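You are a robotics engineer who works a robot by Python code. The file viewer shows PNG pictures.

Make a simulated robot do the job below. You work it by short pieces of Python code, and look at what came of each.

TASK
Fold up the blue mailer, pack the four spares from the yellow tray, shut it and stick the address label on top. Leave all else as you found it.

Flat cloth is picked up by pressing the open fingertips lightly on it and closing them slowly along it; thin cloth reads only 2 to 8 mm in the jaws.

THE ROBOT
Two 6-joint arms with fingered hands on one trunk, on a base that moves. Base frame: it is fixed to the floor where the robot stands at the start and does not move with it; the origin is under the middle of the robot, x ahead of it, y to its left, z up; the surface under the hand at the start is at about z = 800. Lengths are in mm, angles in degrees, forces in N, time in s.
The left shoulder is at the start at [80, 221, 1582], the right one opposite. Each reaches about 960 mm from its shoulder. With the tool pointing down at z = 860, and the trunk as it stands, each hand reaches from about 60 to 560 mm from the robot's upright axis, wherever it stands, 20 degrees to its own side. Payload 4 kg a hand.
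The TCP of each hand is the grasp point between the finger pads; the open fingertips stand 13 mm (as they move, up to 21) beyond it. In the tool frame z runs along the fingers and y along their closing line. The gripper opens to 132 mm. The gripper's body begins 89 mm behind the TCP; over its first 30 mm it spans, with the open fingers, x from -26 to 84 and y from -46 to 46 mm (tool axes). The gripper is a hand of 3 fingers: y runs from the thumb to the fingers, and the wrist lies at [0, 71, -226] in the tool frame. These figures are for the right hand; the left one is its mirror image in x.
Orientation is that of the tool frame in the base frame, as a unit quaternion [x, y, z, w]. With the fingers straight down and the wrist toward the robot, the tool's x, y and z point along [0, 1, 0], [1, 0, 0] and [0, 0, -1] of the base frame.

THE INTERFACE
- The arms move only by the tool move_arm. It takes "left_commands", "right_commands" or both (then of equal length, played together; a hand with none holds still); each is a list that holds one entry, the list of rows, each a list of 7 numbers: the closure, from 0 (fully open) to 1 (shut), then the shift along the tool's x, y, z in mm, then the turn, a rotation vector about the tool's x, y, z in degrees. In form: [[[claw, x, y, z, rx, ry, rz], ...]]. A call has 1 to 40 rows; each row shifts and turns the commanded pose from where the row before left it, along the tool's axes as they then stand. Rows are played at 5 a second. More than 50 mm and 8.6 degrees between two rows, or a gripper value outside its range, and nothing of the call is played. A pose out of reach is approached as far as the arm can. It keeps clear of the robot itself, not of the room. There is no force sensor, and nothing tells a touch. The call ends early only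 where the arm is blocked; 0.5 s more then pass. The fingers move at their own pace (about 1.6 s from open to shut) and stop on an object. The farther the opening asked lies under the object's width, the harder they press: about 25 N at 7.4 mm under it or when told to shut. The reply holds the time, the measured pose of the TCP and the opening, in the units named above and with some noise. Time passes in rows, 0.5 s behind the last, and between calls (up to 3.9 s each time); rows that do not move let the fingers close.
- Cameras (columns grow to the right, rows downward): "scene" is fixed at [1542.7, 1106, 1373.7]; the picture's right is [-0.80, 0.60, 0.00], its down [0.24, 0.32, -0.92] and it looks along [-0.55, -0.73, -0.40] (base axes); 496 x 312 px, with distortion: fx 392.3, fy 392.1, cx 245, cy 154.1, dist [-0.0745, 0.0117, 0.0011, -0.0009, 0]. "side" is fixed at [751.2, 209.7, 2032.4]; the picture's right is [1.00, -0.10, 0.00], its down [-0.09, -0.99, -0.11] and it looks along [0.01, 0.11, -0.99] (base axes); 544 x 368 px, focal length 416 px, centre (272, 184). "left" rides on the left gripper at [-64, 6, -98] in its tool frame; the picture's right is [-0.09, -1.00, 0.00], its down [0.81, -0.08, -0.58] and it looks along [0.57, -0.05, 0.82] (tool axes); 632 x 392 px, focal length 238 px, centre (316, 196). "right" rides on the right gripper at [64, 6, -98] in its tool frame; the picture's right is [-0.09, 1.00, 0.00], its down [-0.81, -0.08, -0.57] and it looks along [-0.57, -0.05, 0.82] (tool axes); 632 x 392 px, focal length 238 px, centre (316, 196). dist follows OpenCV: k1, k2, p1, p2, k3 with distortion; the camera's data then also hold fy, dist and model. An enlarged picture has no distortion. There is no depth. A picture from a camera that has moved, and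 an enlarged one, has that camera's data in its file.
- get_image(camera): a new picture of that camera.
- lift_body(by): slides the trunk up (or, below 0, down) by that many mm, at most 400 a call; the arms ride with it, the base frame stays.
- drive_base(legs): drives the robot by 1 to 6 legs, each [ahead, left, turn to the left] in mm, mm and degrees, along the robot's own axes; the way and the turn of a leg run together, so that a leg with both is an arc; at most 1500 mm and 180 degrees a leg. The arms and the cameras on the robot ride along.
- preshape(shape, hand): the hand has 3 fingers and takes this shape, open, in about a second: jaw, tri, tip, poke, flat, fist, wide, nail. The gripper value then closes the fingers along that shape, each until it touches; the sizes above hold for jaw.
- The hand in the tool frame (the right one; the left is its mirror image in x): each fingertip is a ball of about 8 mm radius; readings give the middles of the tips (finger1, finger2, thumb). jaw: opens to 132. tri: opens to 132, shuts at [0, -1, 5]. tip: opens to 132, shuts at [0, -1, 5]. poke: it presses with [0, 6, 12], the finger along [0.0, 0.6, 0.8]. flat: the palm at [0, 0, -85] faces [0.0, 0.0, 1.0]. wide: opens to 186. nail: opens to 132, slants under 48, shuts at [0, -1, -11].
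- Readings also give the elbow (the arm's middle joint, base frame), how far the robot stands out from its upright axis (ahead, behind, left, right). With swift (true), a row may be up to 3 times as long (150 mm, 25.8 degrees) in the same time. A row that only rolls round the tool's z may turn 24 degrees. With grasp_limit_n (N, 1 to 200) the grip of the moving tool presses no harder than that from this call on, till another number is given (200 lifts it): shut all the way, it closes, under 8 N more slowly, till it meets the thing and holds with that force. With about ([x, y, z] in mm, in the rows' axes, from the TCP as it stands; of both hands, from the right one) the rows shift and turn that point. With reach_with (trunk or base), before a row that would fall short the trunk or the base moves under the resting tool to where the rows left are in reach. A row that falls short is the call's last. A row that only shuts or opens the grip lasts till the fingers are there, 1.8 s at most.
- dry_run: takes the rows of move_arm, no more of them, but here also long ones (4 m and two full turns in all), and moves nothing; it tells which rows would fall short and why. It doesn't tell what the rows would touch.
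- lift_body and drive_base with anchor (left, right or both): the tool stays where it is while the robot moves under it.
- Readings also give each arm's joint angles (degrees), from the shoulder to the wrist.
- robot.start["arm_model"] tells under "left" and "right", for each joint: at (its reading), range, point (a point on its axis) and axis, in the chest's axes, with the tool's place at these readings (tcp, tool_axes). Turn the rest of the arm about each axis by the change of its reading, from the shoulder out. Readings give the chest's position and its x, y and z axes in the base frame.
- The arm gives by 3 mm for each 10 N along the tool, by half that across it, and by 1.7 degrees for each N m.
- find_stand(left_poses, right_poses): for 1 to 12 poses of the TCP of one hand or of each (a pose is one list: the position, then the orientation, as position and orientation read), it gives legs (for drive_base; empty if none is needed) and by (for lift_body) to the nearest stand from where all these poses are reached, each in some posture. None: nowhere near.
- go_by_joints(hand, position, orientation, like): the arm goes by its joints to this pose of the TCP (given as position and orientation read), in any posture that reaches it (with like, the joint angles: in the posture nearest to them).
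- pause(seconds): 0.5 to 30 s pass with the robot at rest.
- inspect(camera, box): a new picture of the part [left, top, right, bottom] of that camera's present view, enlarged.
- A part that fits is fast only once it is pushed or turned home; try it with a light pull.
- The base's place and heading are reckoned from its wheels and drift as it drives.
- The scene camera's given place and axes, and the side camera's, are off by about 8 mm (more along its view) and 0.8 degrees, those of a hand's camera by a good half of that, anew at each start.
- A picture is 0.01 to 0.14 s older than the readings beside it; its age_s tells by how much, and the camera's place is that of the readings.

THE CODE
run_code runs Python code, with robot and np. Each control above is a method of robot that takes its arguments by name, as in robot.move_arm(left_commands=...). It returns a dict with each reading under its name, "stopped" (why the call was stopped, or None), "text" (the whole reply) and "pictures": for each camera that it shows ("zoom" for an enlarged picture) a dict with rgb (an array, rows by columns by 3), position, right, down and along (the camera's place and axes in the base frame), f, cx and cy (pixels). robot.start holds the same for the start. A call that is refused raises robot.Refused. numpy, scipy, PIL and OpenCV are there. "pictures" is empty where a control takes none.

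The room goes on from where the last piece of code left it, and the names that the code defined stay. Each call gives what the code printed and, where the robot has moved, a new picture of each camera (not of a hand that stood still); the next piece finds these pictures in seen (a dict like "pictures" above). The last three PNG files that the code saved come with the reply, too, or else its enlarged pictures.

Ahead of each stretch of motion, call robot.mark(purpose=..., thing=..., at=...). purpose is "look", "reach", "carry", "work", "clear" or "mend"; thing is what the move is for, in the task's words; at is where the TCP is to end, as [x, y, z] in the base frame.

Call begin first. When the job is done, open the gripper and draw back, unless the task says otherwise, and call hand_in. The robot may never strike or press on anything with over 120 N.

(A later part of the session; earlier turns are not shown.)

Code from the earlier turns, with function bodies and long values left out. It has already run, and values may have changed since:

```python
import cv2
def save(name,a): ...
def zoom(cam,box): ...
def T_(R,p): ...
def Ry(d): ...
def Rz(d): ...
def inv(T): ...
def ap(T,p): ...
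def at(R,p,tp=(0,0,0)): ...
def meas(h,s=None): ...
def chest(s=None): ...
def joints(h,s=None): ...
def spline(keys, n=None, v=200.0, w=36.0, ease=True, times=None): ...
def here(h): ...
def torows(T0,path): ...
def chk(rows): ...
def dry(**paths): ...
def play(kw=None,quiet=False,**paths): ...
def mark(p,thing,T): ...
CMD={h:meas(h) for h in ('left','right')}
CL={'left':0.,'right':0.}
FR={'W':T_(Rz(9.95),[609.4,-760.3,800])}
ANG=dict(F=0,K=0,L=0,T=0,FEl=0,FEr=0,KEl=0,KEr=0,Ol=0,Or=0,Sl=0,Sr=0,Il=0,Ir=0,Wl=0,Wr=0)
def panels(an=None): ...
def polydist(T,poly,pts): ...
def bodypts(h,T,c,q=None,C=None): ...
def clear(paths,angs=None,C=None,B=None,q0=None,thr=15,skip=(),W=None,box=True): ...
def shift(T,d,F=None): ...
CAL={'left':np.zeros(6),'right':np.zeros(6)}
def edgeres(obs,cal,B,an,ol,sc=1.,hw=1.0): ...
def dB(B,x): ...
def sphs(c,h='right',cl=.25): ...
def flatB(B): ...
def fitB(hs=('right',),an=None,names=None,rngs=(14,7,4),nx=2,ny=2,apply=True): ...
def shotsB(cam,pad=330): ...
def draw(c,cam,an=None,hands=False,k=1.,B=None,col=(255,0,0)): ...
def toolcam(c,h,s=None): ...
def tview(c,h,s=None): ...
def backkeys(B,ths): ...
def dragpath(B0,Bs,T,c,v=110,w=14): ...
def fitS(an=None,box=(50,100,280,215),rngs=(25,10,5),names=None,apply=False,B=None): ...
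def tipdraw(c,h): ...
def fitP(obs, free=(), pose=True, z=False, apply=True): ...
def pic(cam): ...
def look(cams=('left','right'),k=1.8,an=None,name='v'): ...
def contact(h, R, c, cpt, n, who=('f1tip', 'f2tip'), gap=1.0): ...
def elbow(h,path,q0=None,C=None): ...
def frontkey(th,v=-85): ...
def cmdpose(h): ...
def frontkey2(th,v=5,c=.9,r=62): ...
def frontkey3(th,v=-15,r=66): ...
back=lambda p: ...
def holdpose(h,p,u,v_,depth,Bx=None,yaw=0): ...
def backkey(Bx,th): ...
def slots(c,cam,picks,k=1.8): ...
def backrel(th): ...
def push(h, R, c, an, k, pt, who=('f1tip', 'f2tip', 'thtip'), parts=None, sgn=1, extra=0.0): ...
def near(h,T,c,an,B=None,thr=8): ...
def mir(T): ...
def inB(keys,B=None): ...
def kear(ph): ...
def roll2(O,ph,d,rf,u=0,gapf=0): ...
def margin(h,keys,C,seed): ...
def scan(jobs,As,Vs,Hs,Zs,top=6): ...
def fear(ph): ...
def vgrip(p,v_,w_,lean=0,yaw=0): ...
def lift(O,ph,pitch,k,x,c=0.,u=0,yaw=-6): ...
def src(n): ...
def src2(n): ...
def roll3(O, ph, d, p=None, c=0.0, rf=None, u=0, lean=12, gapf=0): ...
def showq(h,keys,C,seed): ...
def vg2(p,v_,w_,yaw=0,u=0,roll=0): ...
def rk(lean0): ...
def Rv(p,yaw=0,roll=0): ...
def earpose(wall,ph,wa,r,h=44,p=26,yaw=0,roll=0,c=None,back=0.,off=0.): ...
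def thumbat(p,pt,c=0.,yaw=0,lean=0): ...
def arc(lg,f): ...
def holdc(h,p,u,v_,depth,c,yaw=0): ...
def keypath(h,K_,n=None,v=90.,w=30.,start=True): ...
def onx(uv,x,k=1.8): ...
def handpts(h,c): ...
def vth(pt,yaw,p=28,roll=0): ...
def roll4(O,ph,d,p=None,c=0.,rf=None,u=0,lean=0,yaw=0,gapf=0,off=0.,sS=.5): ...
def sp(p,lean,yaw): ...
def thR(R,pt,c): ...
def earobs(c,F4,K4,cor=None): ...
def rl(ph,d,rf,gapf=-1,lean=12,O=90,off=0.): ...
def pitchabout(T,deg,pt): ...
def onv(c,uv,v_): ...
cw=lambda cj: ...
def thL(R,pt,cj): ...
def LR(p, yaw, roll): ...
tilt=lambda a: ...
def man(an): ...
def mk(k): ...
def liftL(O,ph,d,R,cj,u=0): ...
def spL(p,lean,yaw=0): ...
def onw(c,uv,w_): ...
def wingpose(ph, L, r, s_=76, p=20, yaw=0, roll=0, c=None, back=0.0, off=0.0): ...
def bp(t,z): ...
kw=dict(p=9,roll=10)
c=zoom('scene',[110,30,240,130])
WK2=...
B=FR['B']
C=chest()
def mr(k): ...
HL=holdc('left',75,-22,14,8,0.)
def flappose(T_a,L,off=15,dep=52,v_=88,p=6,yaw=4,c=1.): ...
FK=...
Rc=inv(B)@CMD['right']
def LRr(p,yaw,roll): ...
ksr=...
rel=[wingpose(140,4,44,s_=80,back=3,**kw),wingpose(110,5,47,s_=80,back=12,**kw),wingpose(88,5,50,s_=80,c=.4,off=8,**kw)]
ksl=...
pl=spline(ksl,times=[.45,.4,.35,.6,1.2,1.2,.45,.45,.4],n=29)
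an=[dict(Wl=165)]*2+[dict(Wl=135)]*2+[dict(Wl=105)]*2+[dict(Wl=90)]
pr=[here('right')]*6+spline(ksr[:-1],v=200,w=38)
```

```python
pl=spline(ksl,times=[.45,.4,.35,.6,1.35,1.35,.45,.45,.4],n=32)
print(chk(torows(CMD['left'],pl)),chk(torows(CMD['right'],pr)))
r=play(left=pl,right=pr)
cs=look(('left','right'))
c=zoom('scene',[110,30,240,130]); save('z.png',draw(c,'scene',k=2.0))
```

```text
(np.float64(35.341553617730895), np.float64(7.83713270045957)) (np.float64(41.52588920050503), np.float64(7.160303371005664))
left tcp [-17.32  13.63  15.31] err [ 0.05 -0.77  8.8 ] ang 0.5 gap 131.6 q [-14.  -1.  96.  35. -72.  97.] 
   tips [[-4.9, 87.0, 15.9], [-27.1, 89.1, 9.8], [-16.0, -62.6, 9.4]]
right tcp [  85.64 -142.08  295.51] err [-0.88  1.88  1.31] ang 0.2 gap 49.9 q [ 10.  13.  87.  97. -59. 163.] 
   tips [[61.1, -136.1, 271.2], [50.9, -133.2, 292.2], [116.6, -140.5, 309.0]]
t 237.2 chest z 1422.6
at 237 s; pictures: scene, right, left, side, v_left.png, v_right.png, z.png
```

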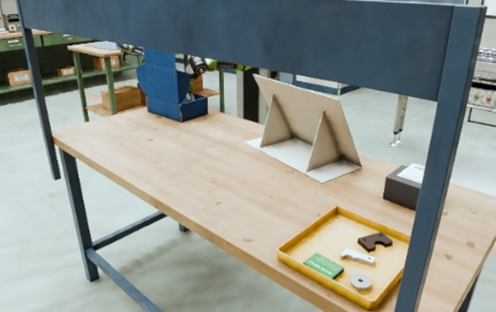

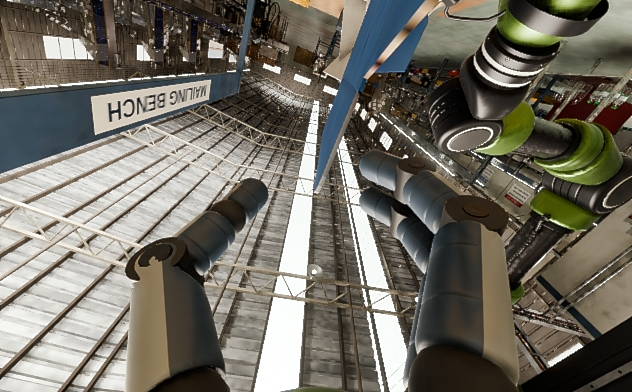

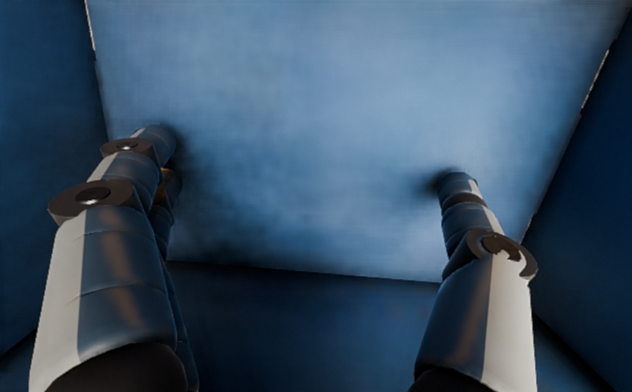

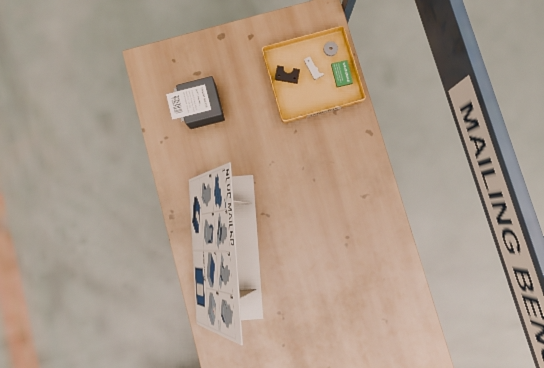

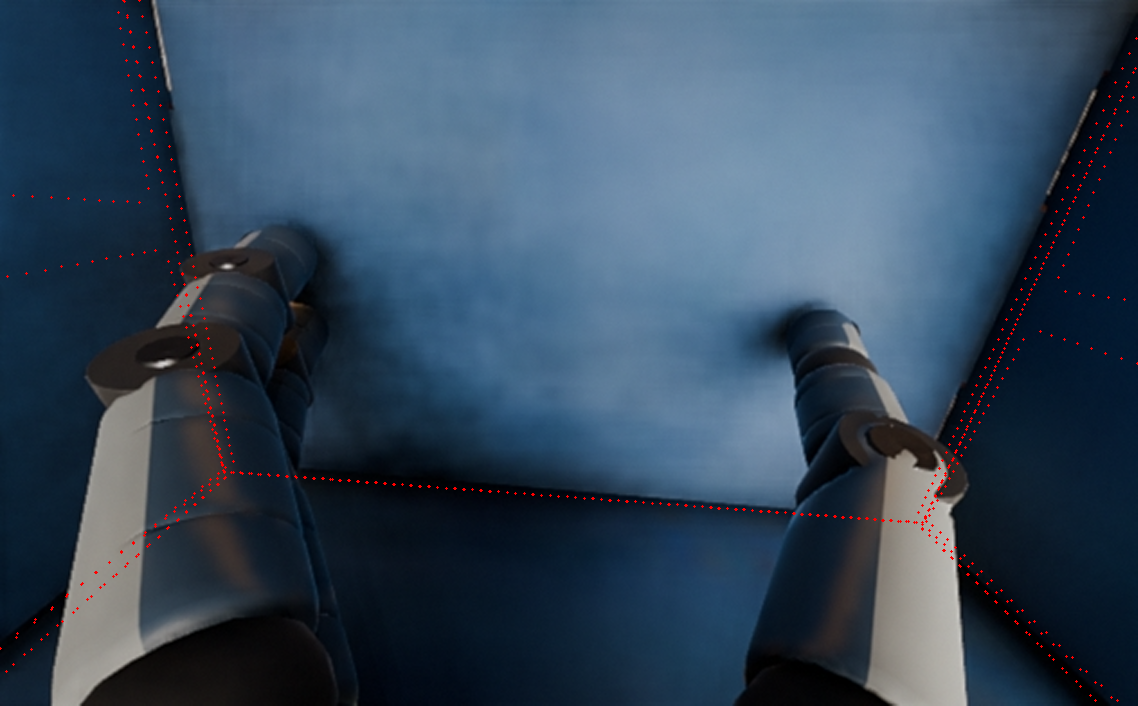

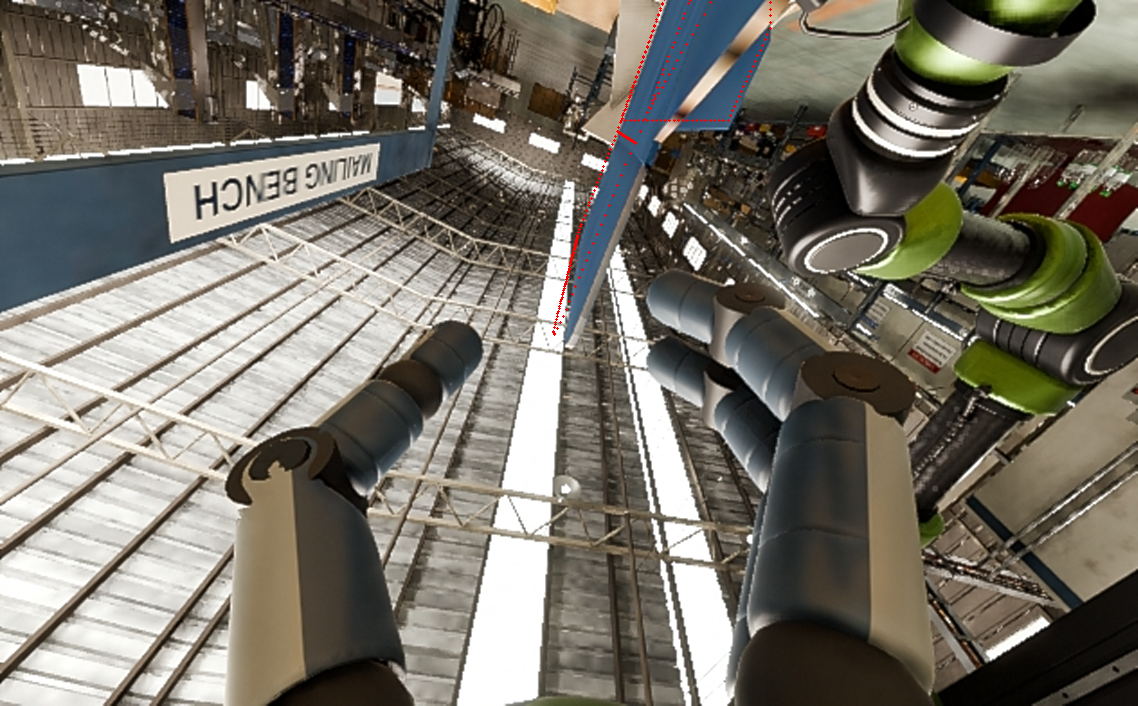

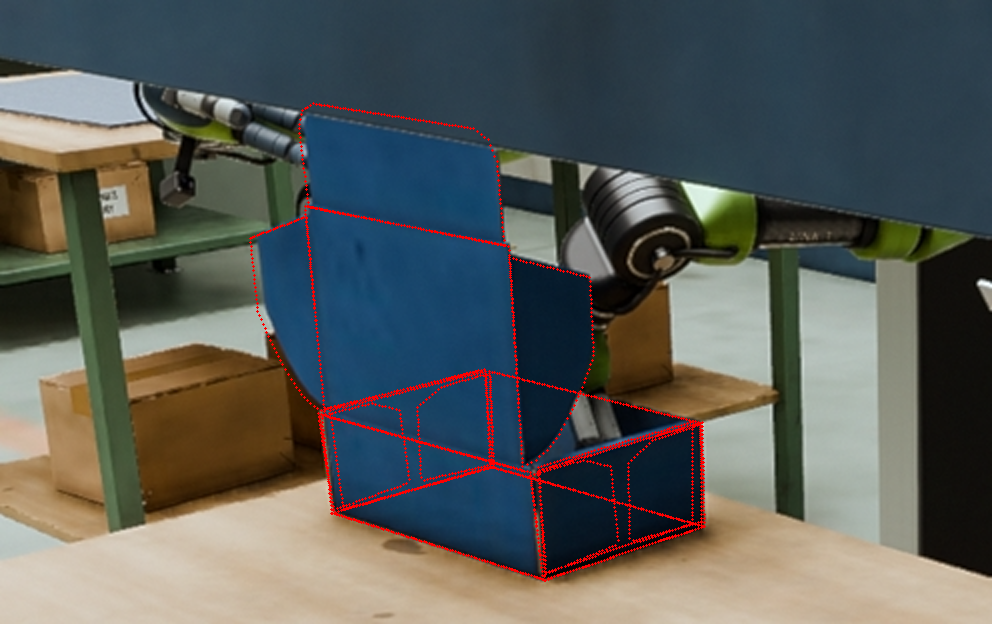

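```python
CMD['right']=cmdpose('right');ANG.update(L=5.5,T=-1)
FK=[mr(flappose(-1,5.5,off=25,c=.66)),mr(flappose(8,5,off=22)),mr(flappose(35,4,off=15,yaw=6,dep=51)),mr(flappose(70,3,off=10,yaw=11,dep=50)),mr(flappose(101,2,off=6,yaw=17,dep=50))]
pa=spline([here('right'),inB(FK)[0]],n=4)+[(inB(FK)[0][0],.85),(inB(FK)[0][0],1.)]+[(inB(FK)[1][0],1.)]
pb=spline(inB(FK[1:]),v=70,w=30)
print(len(pb),chk(torows(CMD['right'],pa+pb)))
r=dry(right=pa+pb)
mark('work','tuck flap of the lid',pb[-1][0])
r=play(right=pa+pb[:6])
cs=look(('right',),an=dict(T=40,L=4))
c=zoom('scene',[110,30,240,130]); save('z.png',draw(c,'scene',k=2.0,an=dict(T=40,L=4)))
```

```text
15 (np.float64(18.180771286937663), np.float64(5.626798423807773))
DRY: every row is in reach
right fingertips at the last pose, as now bent (base frame): [[810.0, -613.0, 1006.0], [787.0, -609.0, 1000.0], [781.0, -611.0, 1067.0]]
right tcp [ 46.84 -90.11 283.01] err [-1.46  1.77  6.62] ang 0.5 gap 9.4 q [  4.   7.  86. 123. -66. 113.] 
   tips [[53.0, -88.3, 268.9], [37.6, -86.6, 289.6], [53.0, -88.3, 293.9]]
t 241.5 chest z 1422.2
at 242 s; pictures: scene, right, side, v_right.png, z.png
```

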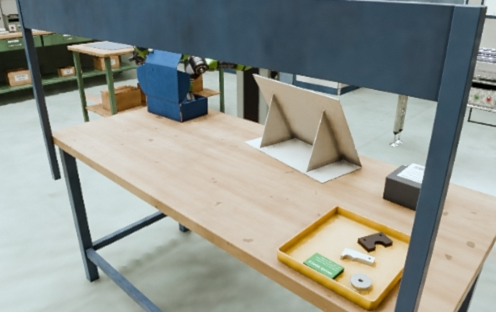

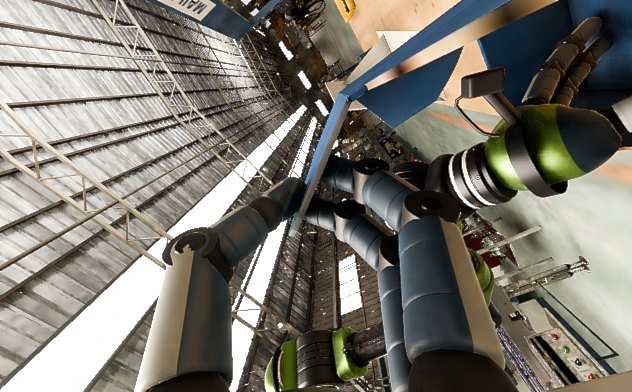

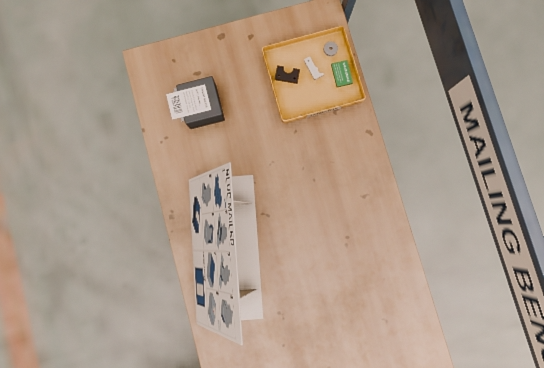

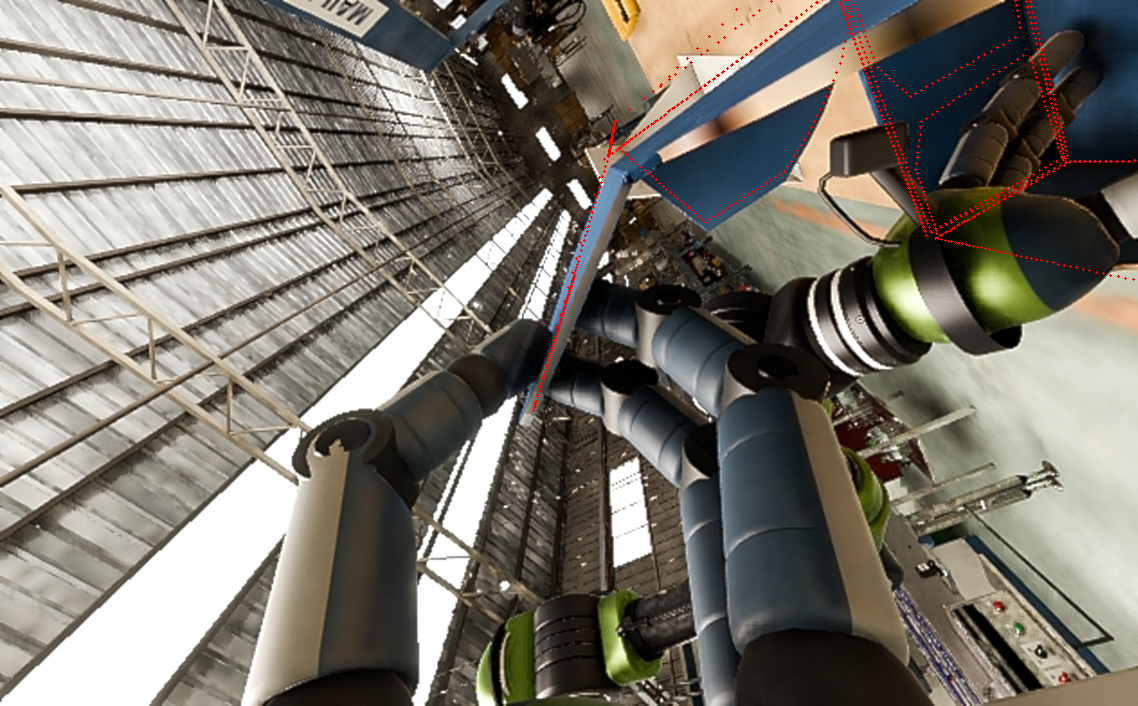

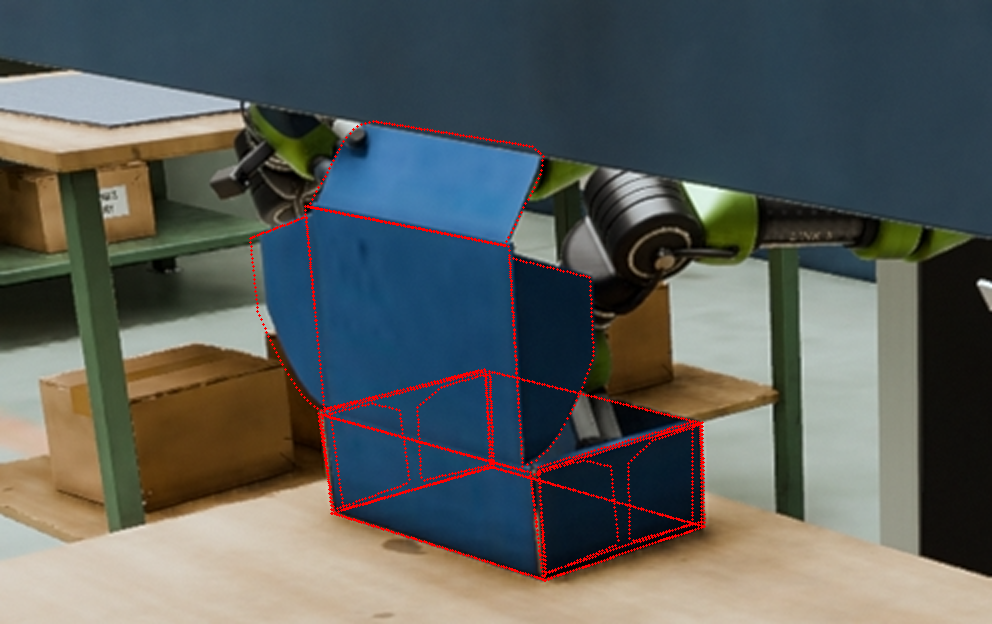

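```python
r=play(right=pb[6:])
cs=look(('right',),an=dict(T=100,L=3))
c=zoom('scene',[110,30,240,130]); save('z.png',draw(c,'scene',k=2.0,an=dict(T=100,L=3)))
```

```text
right tcp [ 38.68 -91.52 237.21] err [-1.66  0.17  3.78] ang 0.4 gap 9.1 q [  4.  10.  70. 130. -94.  60.] 
   tips [[51.5, -93.4, 235.1], [28.9, -85.2, 233.7], [36.3, -89.2, 248.7]]
t 244.0 chest z 1422.1
at 244 s; pictures: scene, right, side, v_right.png, z.png
```

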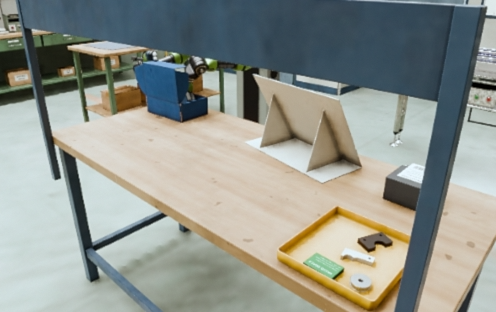

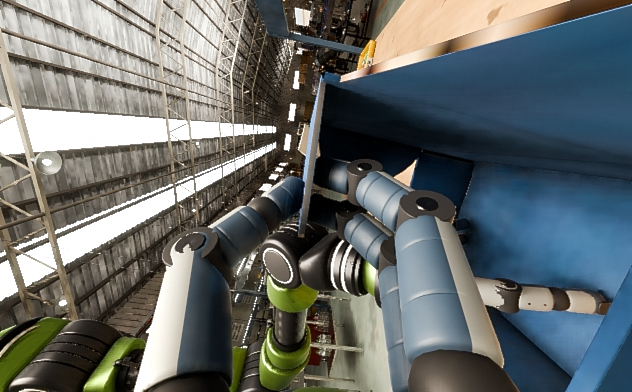

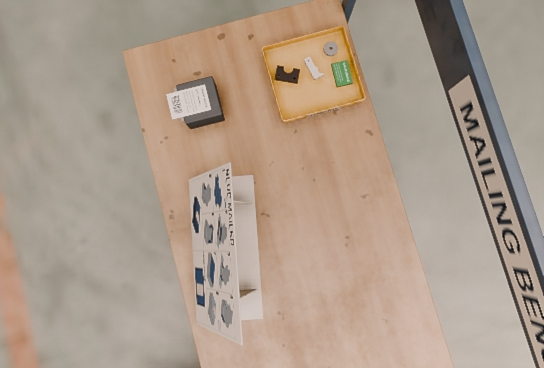

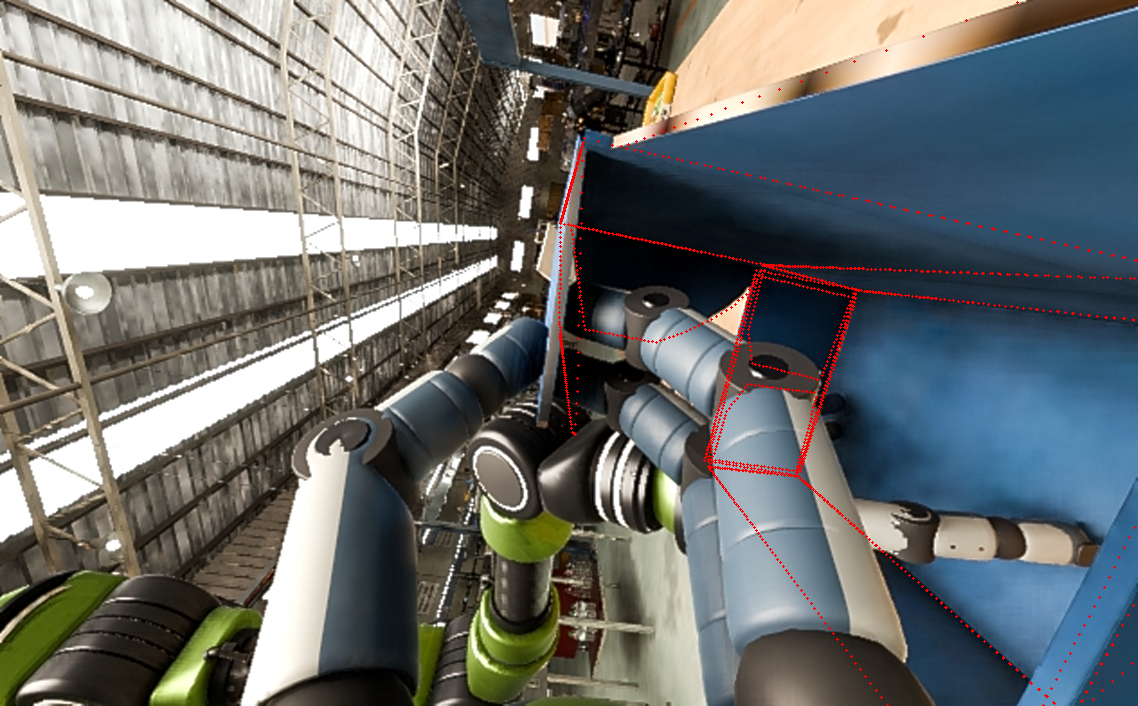

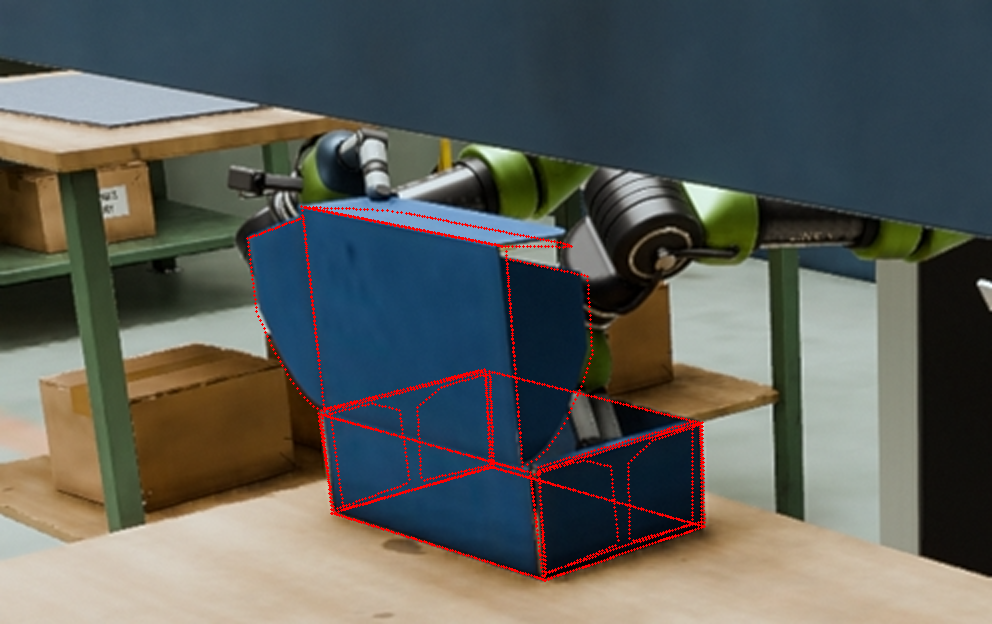

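```python
B=FR['B'];ANG.update(L=3,T=51,Wr=5)
more=mr(flappose(109,2,off=4,yaw=18,dep=50))
back=[mr(flappose(80,3,off=4,yaw=13,dep=51)),mr(flappose(52,4,off=0,yaw=8,dep=52)),mr(flappose(50,4,off=0,yaw=8,dep=52,c=.75)),mr(flappose(50,4,off=-6,yaw=8,dep=52,c=.55,v_=140))]
WKr=[mr(k) for k in [wingpose(5,3,65,c=.28,off=12,yaw=10,s_=82,**kw),wingpose(18,13,65,c=.27,yaw=9,s_=80,**kw),wingpose(34,18,63,c=.25,yaw=7,s_=80,**kw),wingpose(58,17,59,c=.25,yaw=5,s_=80,**kw)]]
print([k[0][:3,3].round(0) for k in WKr])
pa=spline([here('right'),inB([more])[0]],n=3)+spline(inB([more]+back[:2]),v=80,w=36)+[inB(back)[2]]*2
ks=[inB(back)[2],inB(back)[3],(B@T_(LRr(9,11,28),[105,-196,268]),.4),(B@T_(LRr(9,11,14),[168,-200,232]),.3),(B@shift(WKr[0][0],[4,-2,14]),.28),(B@WKr[0][0],.28)]
pb=spline(ks,v=150,w=36)
print(len(pa),len(pb),chk(torows(CMD['right'],pa+pb)))
q=clear(dict(right=pa),dict(T=100),skip=('T',),thr=22)
q=clear(dict(right=pb,left=[here('left')]),q0=q,skip=('B','table','FEl','KEl','Il','F'),thr=22)
r=dry(right=pa+pb)
```

```text
[array([ 162., -193.,  174.]), array([ 118., -190.,  169.]), array([  96., -181.,  163.]), array([  81., -162.,  160.])]
16 11 (np.float64(33.97359099477413), np.float64(6.389079476087443))
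right n 16 max err 0.0 qmin [  4.   5.  66. 119. -98.  53.] qmax [  4.  12.  88. 131. -59. 123.] end [  4.   5.  88. 119. -59. 123.] maxstep 8
  near: r fing-L 21@2; r cam-Wr 15@14; r fing-Wr 21@2
right n 11 max err 0.0 qmin [  6.   5.  49.  94. -62. 125.] qmax [ 15.  28.  89. 117. -57. 159.] end [ 13.  28.  49.  97. -58. 152.] maxstep 9
left n 11 max err 0.0 qmin [-13.  -1.  94.  36. -71.  95.] qmax [-13.  -1.  94.  36. -71.  95.] end [-13.  -1.  94.  36. -71.  95.] maxstep 0
  near: r fing-T 18@0; r tip-T 15@0; r fing-Wr 11@10; r tip-Wr 15@5
DRY: every row is in reach
right fingertips at the last pose, as now bent (base frame): [[928.0, -686.0, 962.0], [929.0, -682.0, 986.0], [942.0, -683.0, 977.0]]
at 244 s; pictures: scene, side
```

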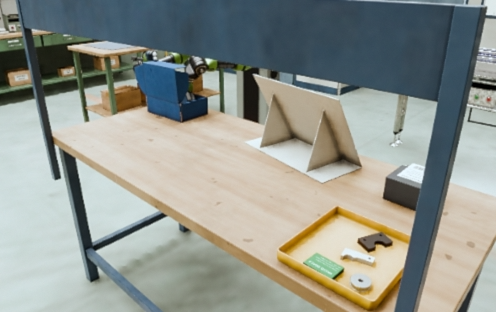

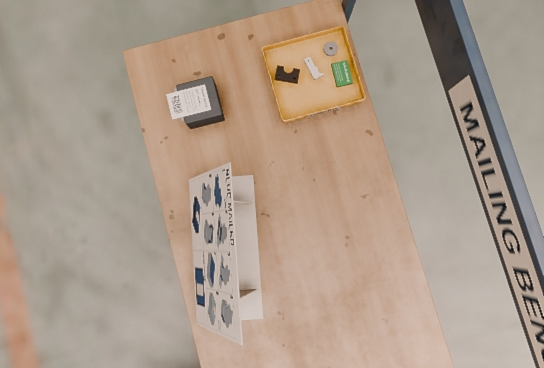

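```python
r=play(right=pa,quiet=True)
pb=spline([here('right')]+ks[1:],v=130,w=36)
mark('reach','right wing of the lid',pb[-1][0])
r=play(right=pb)
cs=look(('right',))
c=zoom('scene',[110,30,240,130]); save('z.png',draw(c,'scene',k=2.0))
```

```text
right tcp [ 163.38 -193.04  173.61] err [ 1.3   0.46 -0.33] ang 0.2 gap 94.5 q [ 13.  28.  50.  97. -58. 153.] 
   tips [[112.9, -181.3, 150.8], [108.9, -178.5, 175.2], [218.2, -197.4, 182.4]]
t 251.7 chest z 1422.1
at 252 s; pictures: scene, right, side, v_right.png, z.png
```

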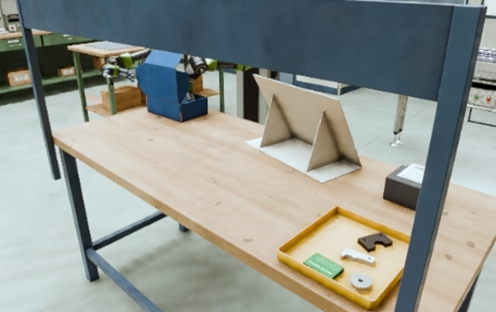

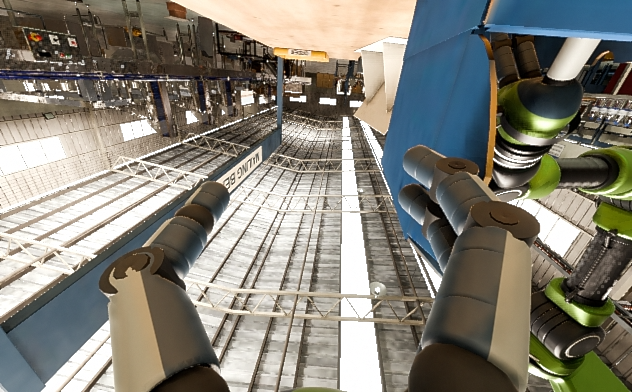

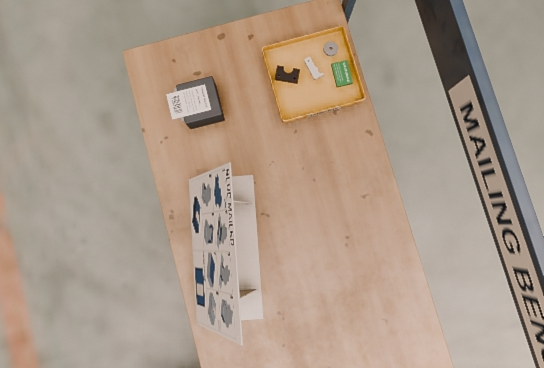

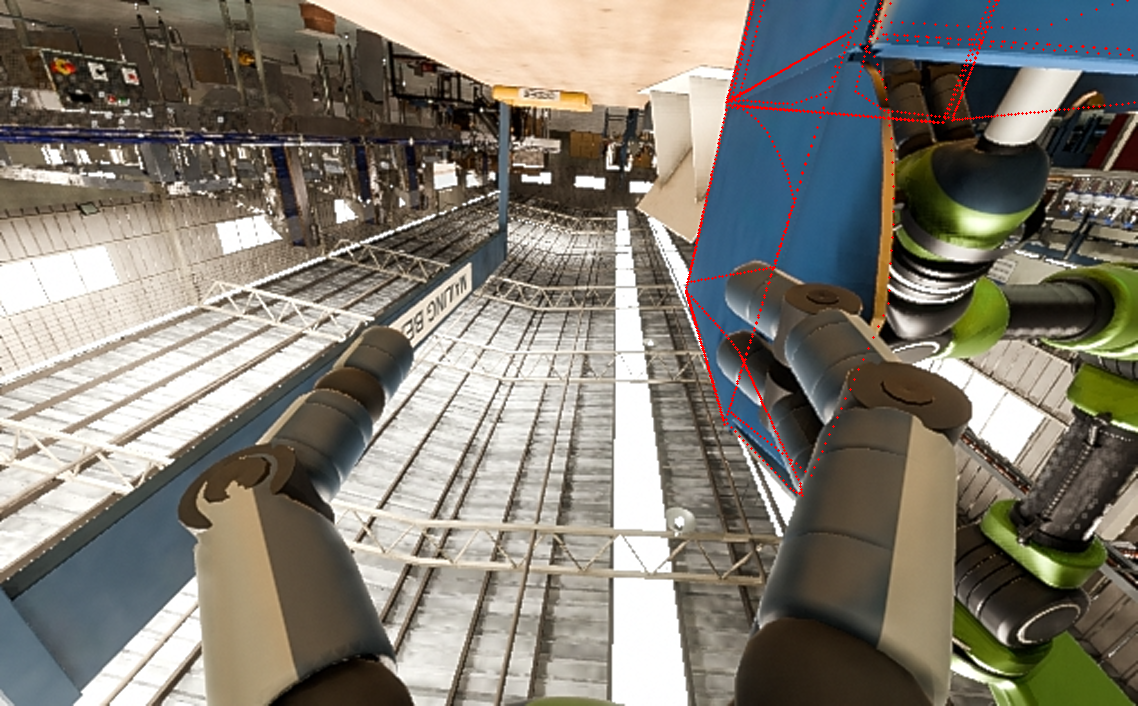

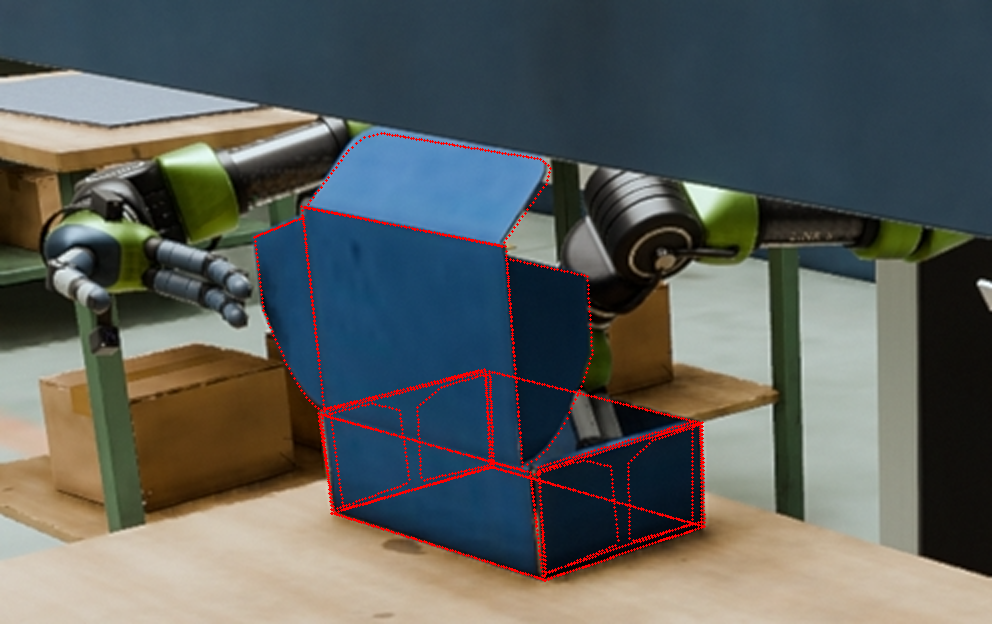

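```python
ANG.update(T=47)
P,N=bodypts('left',meas('left'),.29,joints('left'),chest());pan=panels(dict(L=20,T=47))
print('left arm to flap with the lid leaning',round((polydist(B@pan['T'][0],pan['T'][1],P[:,:3])-P[:,3]).min()))
WKr2=[mr(k) for k in WK2]
pa=spline([here('right')]+inB(WKr[1:]+WKr2),times=[.6,.45,.45,.45,.6,.5,.5],n=20)
print(chk(torows(CMD['right'],pa)))
mark('work','right wing of the lid',pa[-1][0])
r=play(right=pa+[pa[-1]]);print(r['right_fingertips'])
cs=look(('right',),an=dict(L=3,Wr=160))
```

```text
left arm to flap with the lid leaning 9
(np.float64(14.355158349660945), np.float64(0.9665841584158531))
right tcp [ 80.14 -82.28 165.91] err [-0.07 -0.96  0.09] ang 0.2 gap 27.7 q [  4.  16.  67.  94. -58. 159.] 
   tips [[61.6, -80.8, 150.4], [56.0, -77.5, 173.5], [96.5, -79.3, 168.1]]
t 256.5 chest z 1422.1
[[11.7, 20.8, 3.9], [-12.3, 22.4, 3.6], [0.2, -16.6, 2.6]]
at 257 s; pictures: scene, right, side, v_right.png
```

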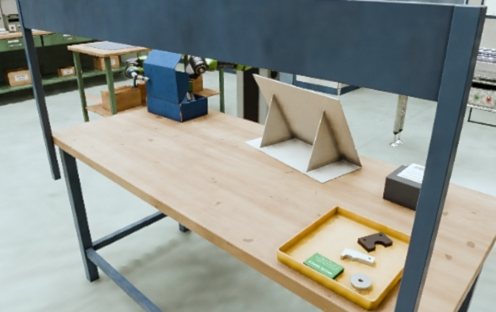

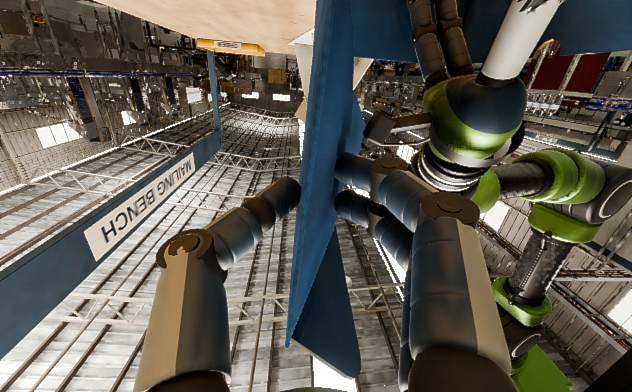

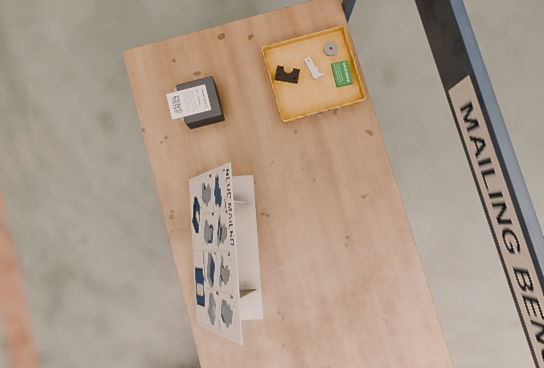

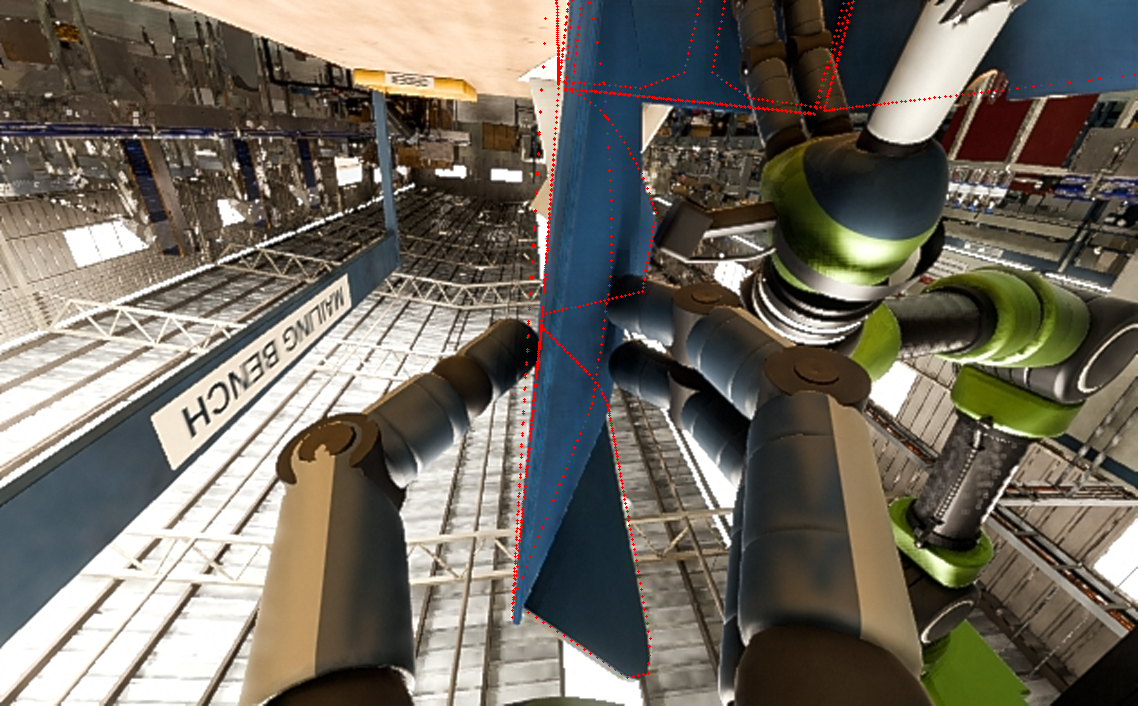

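```python
Rc=inv(B)@CMD['right'];c1=CL['right']+.03
r=play(right=[(B@shift(Rc,[1.5,1,0]),c1)]*2);print(r['right_fingertips'])
cs=look(('right',),an=dict(L=3.5,Wr=160))
```

```text
right tcp [ 81.88 -80.64 165.81] err [ 0.17 -0.32 -0.01] ang 0.2 gap 15.9 q [  3.  16.  67.  94. -58. 158.] 
   tips [[67.5, -77.7, 149.8], [64.8, -75.4, 174.3], [94.7, -77.4, 167.5]]
t 258.6 chest z 1422.1
[[12.7, 16.8, 5.4], [-12.0, 15.2, 3.9], [0.0, -13.0, 2.9]]
at 259 s; pictures: scene, right, side, v_right.png
```

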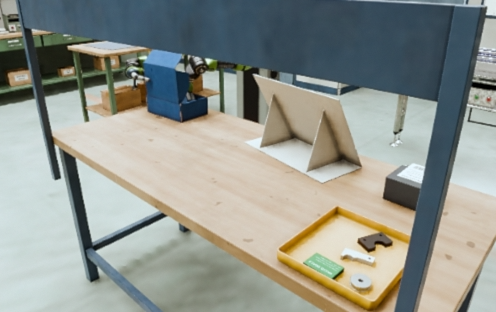

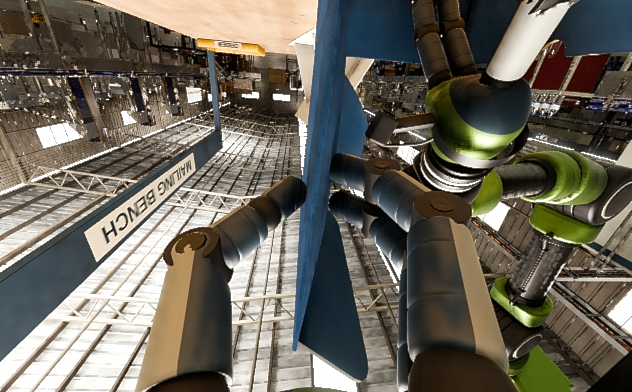

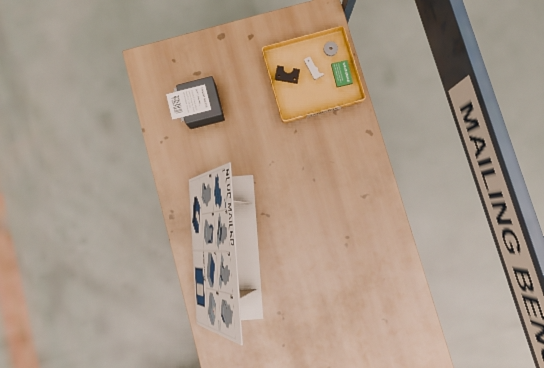

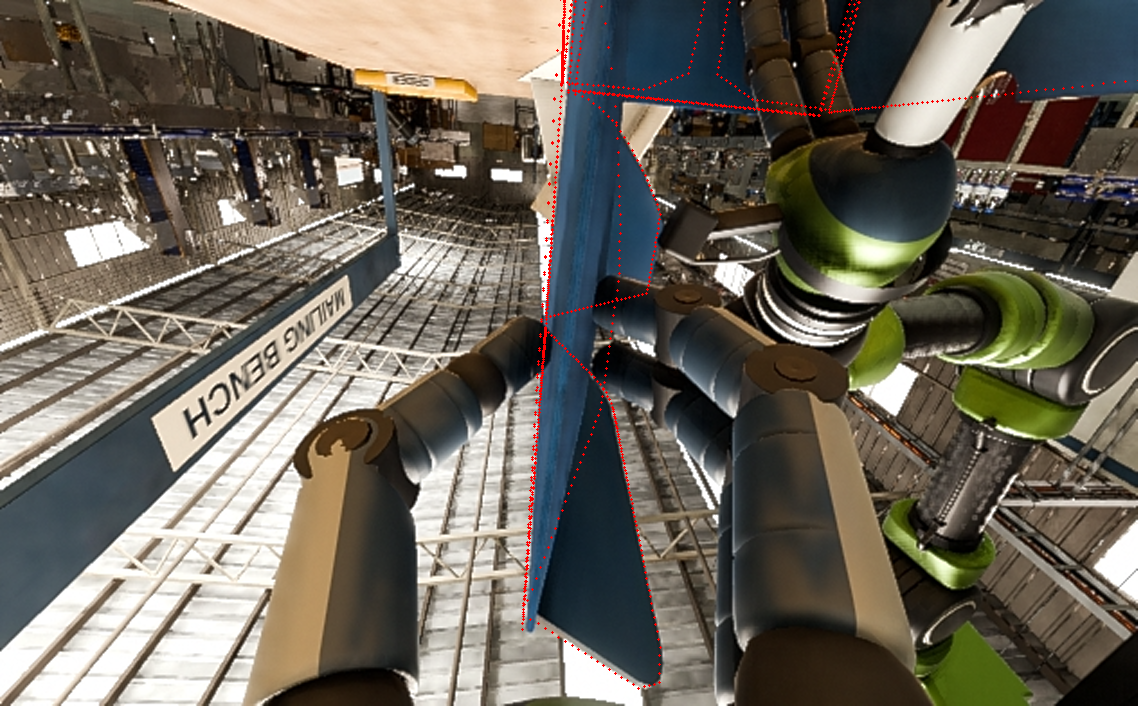

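```python
zs=zoom('side',[255,18,375,128]);zc=zoom('scene',[272,200,420,312])
save('a.png',cv2.resize(zs['rgb'],None,fx=2,fy=2,interpolation=cv2.INTER_CUBIC));save('b.png',cv2.resize(zc['rgb'],None,fx=2,fy=2,interpolation=cv2.INTER_CUBIC))
zl=zoom('side',[160,70,232,135]);save('c.png',cv2.resize(zl['rgb'],None,fx=2,fy=2,interpolation=cv2.INTER_CUBIC))
print(src('grid'));print(src('shots'));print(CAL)
```

```text
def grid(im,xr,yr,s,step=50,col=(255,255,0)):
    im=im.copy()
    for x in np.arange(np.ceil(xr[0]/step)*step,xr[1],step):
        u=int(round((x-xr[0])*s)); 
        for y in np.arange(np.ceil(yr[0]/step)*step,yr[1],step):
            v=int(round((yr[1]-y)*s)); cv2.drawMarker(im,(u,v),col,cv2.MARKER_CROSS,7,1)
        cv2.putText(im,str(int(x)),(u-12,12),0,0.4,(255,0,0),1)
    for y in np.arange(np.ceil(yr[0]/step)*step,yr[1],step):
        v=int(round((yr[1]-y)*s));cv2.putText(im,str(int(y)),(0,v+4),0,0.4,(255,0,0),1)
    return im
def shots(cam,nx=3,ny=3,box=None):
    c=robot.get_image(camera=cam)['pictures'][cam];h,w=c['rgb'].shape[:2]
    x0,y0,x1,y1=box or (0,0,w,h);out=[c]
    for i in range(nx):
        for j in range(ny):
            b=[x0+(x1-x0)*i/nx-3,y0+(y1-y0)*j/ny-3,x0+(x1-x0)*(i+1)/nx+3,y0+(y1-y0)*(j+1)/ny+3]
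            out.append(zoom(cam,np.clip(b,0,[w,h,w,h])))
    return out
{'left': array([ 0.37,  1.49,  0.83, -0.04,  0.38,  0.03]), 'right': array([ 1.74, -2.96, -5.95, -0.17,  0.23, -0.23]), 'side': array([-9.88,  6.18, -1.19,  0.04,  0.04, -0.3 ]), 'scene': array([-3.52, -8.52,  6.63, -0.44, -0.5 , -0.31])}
at 259 s; pictures: a.png, b.png, c.png
```

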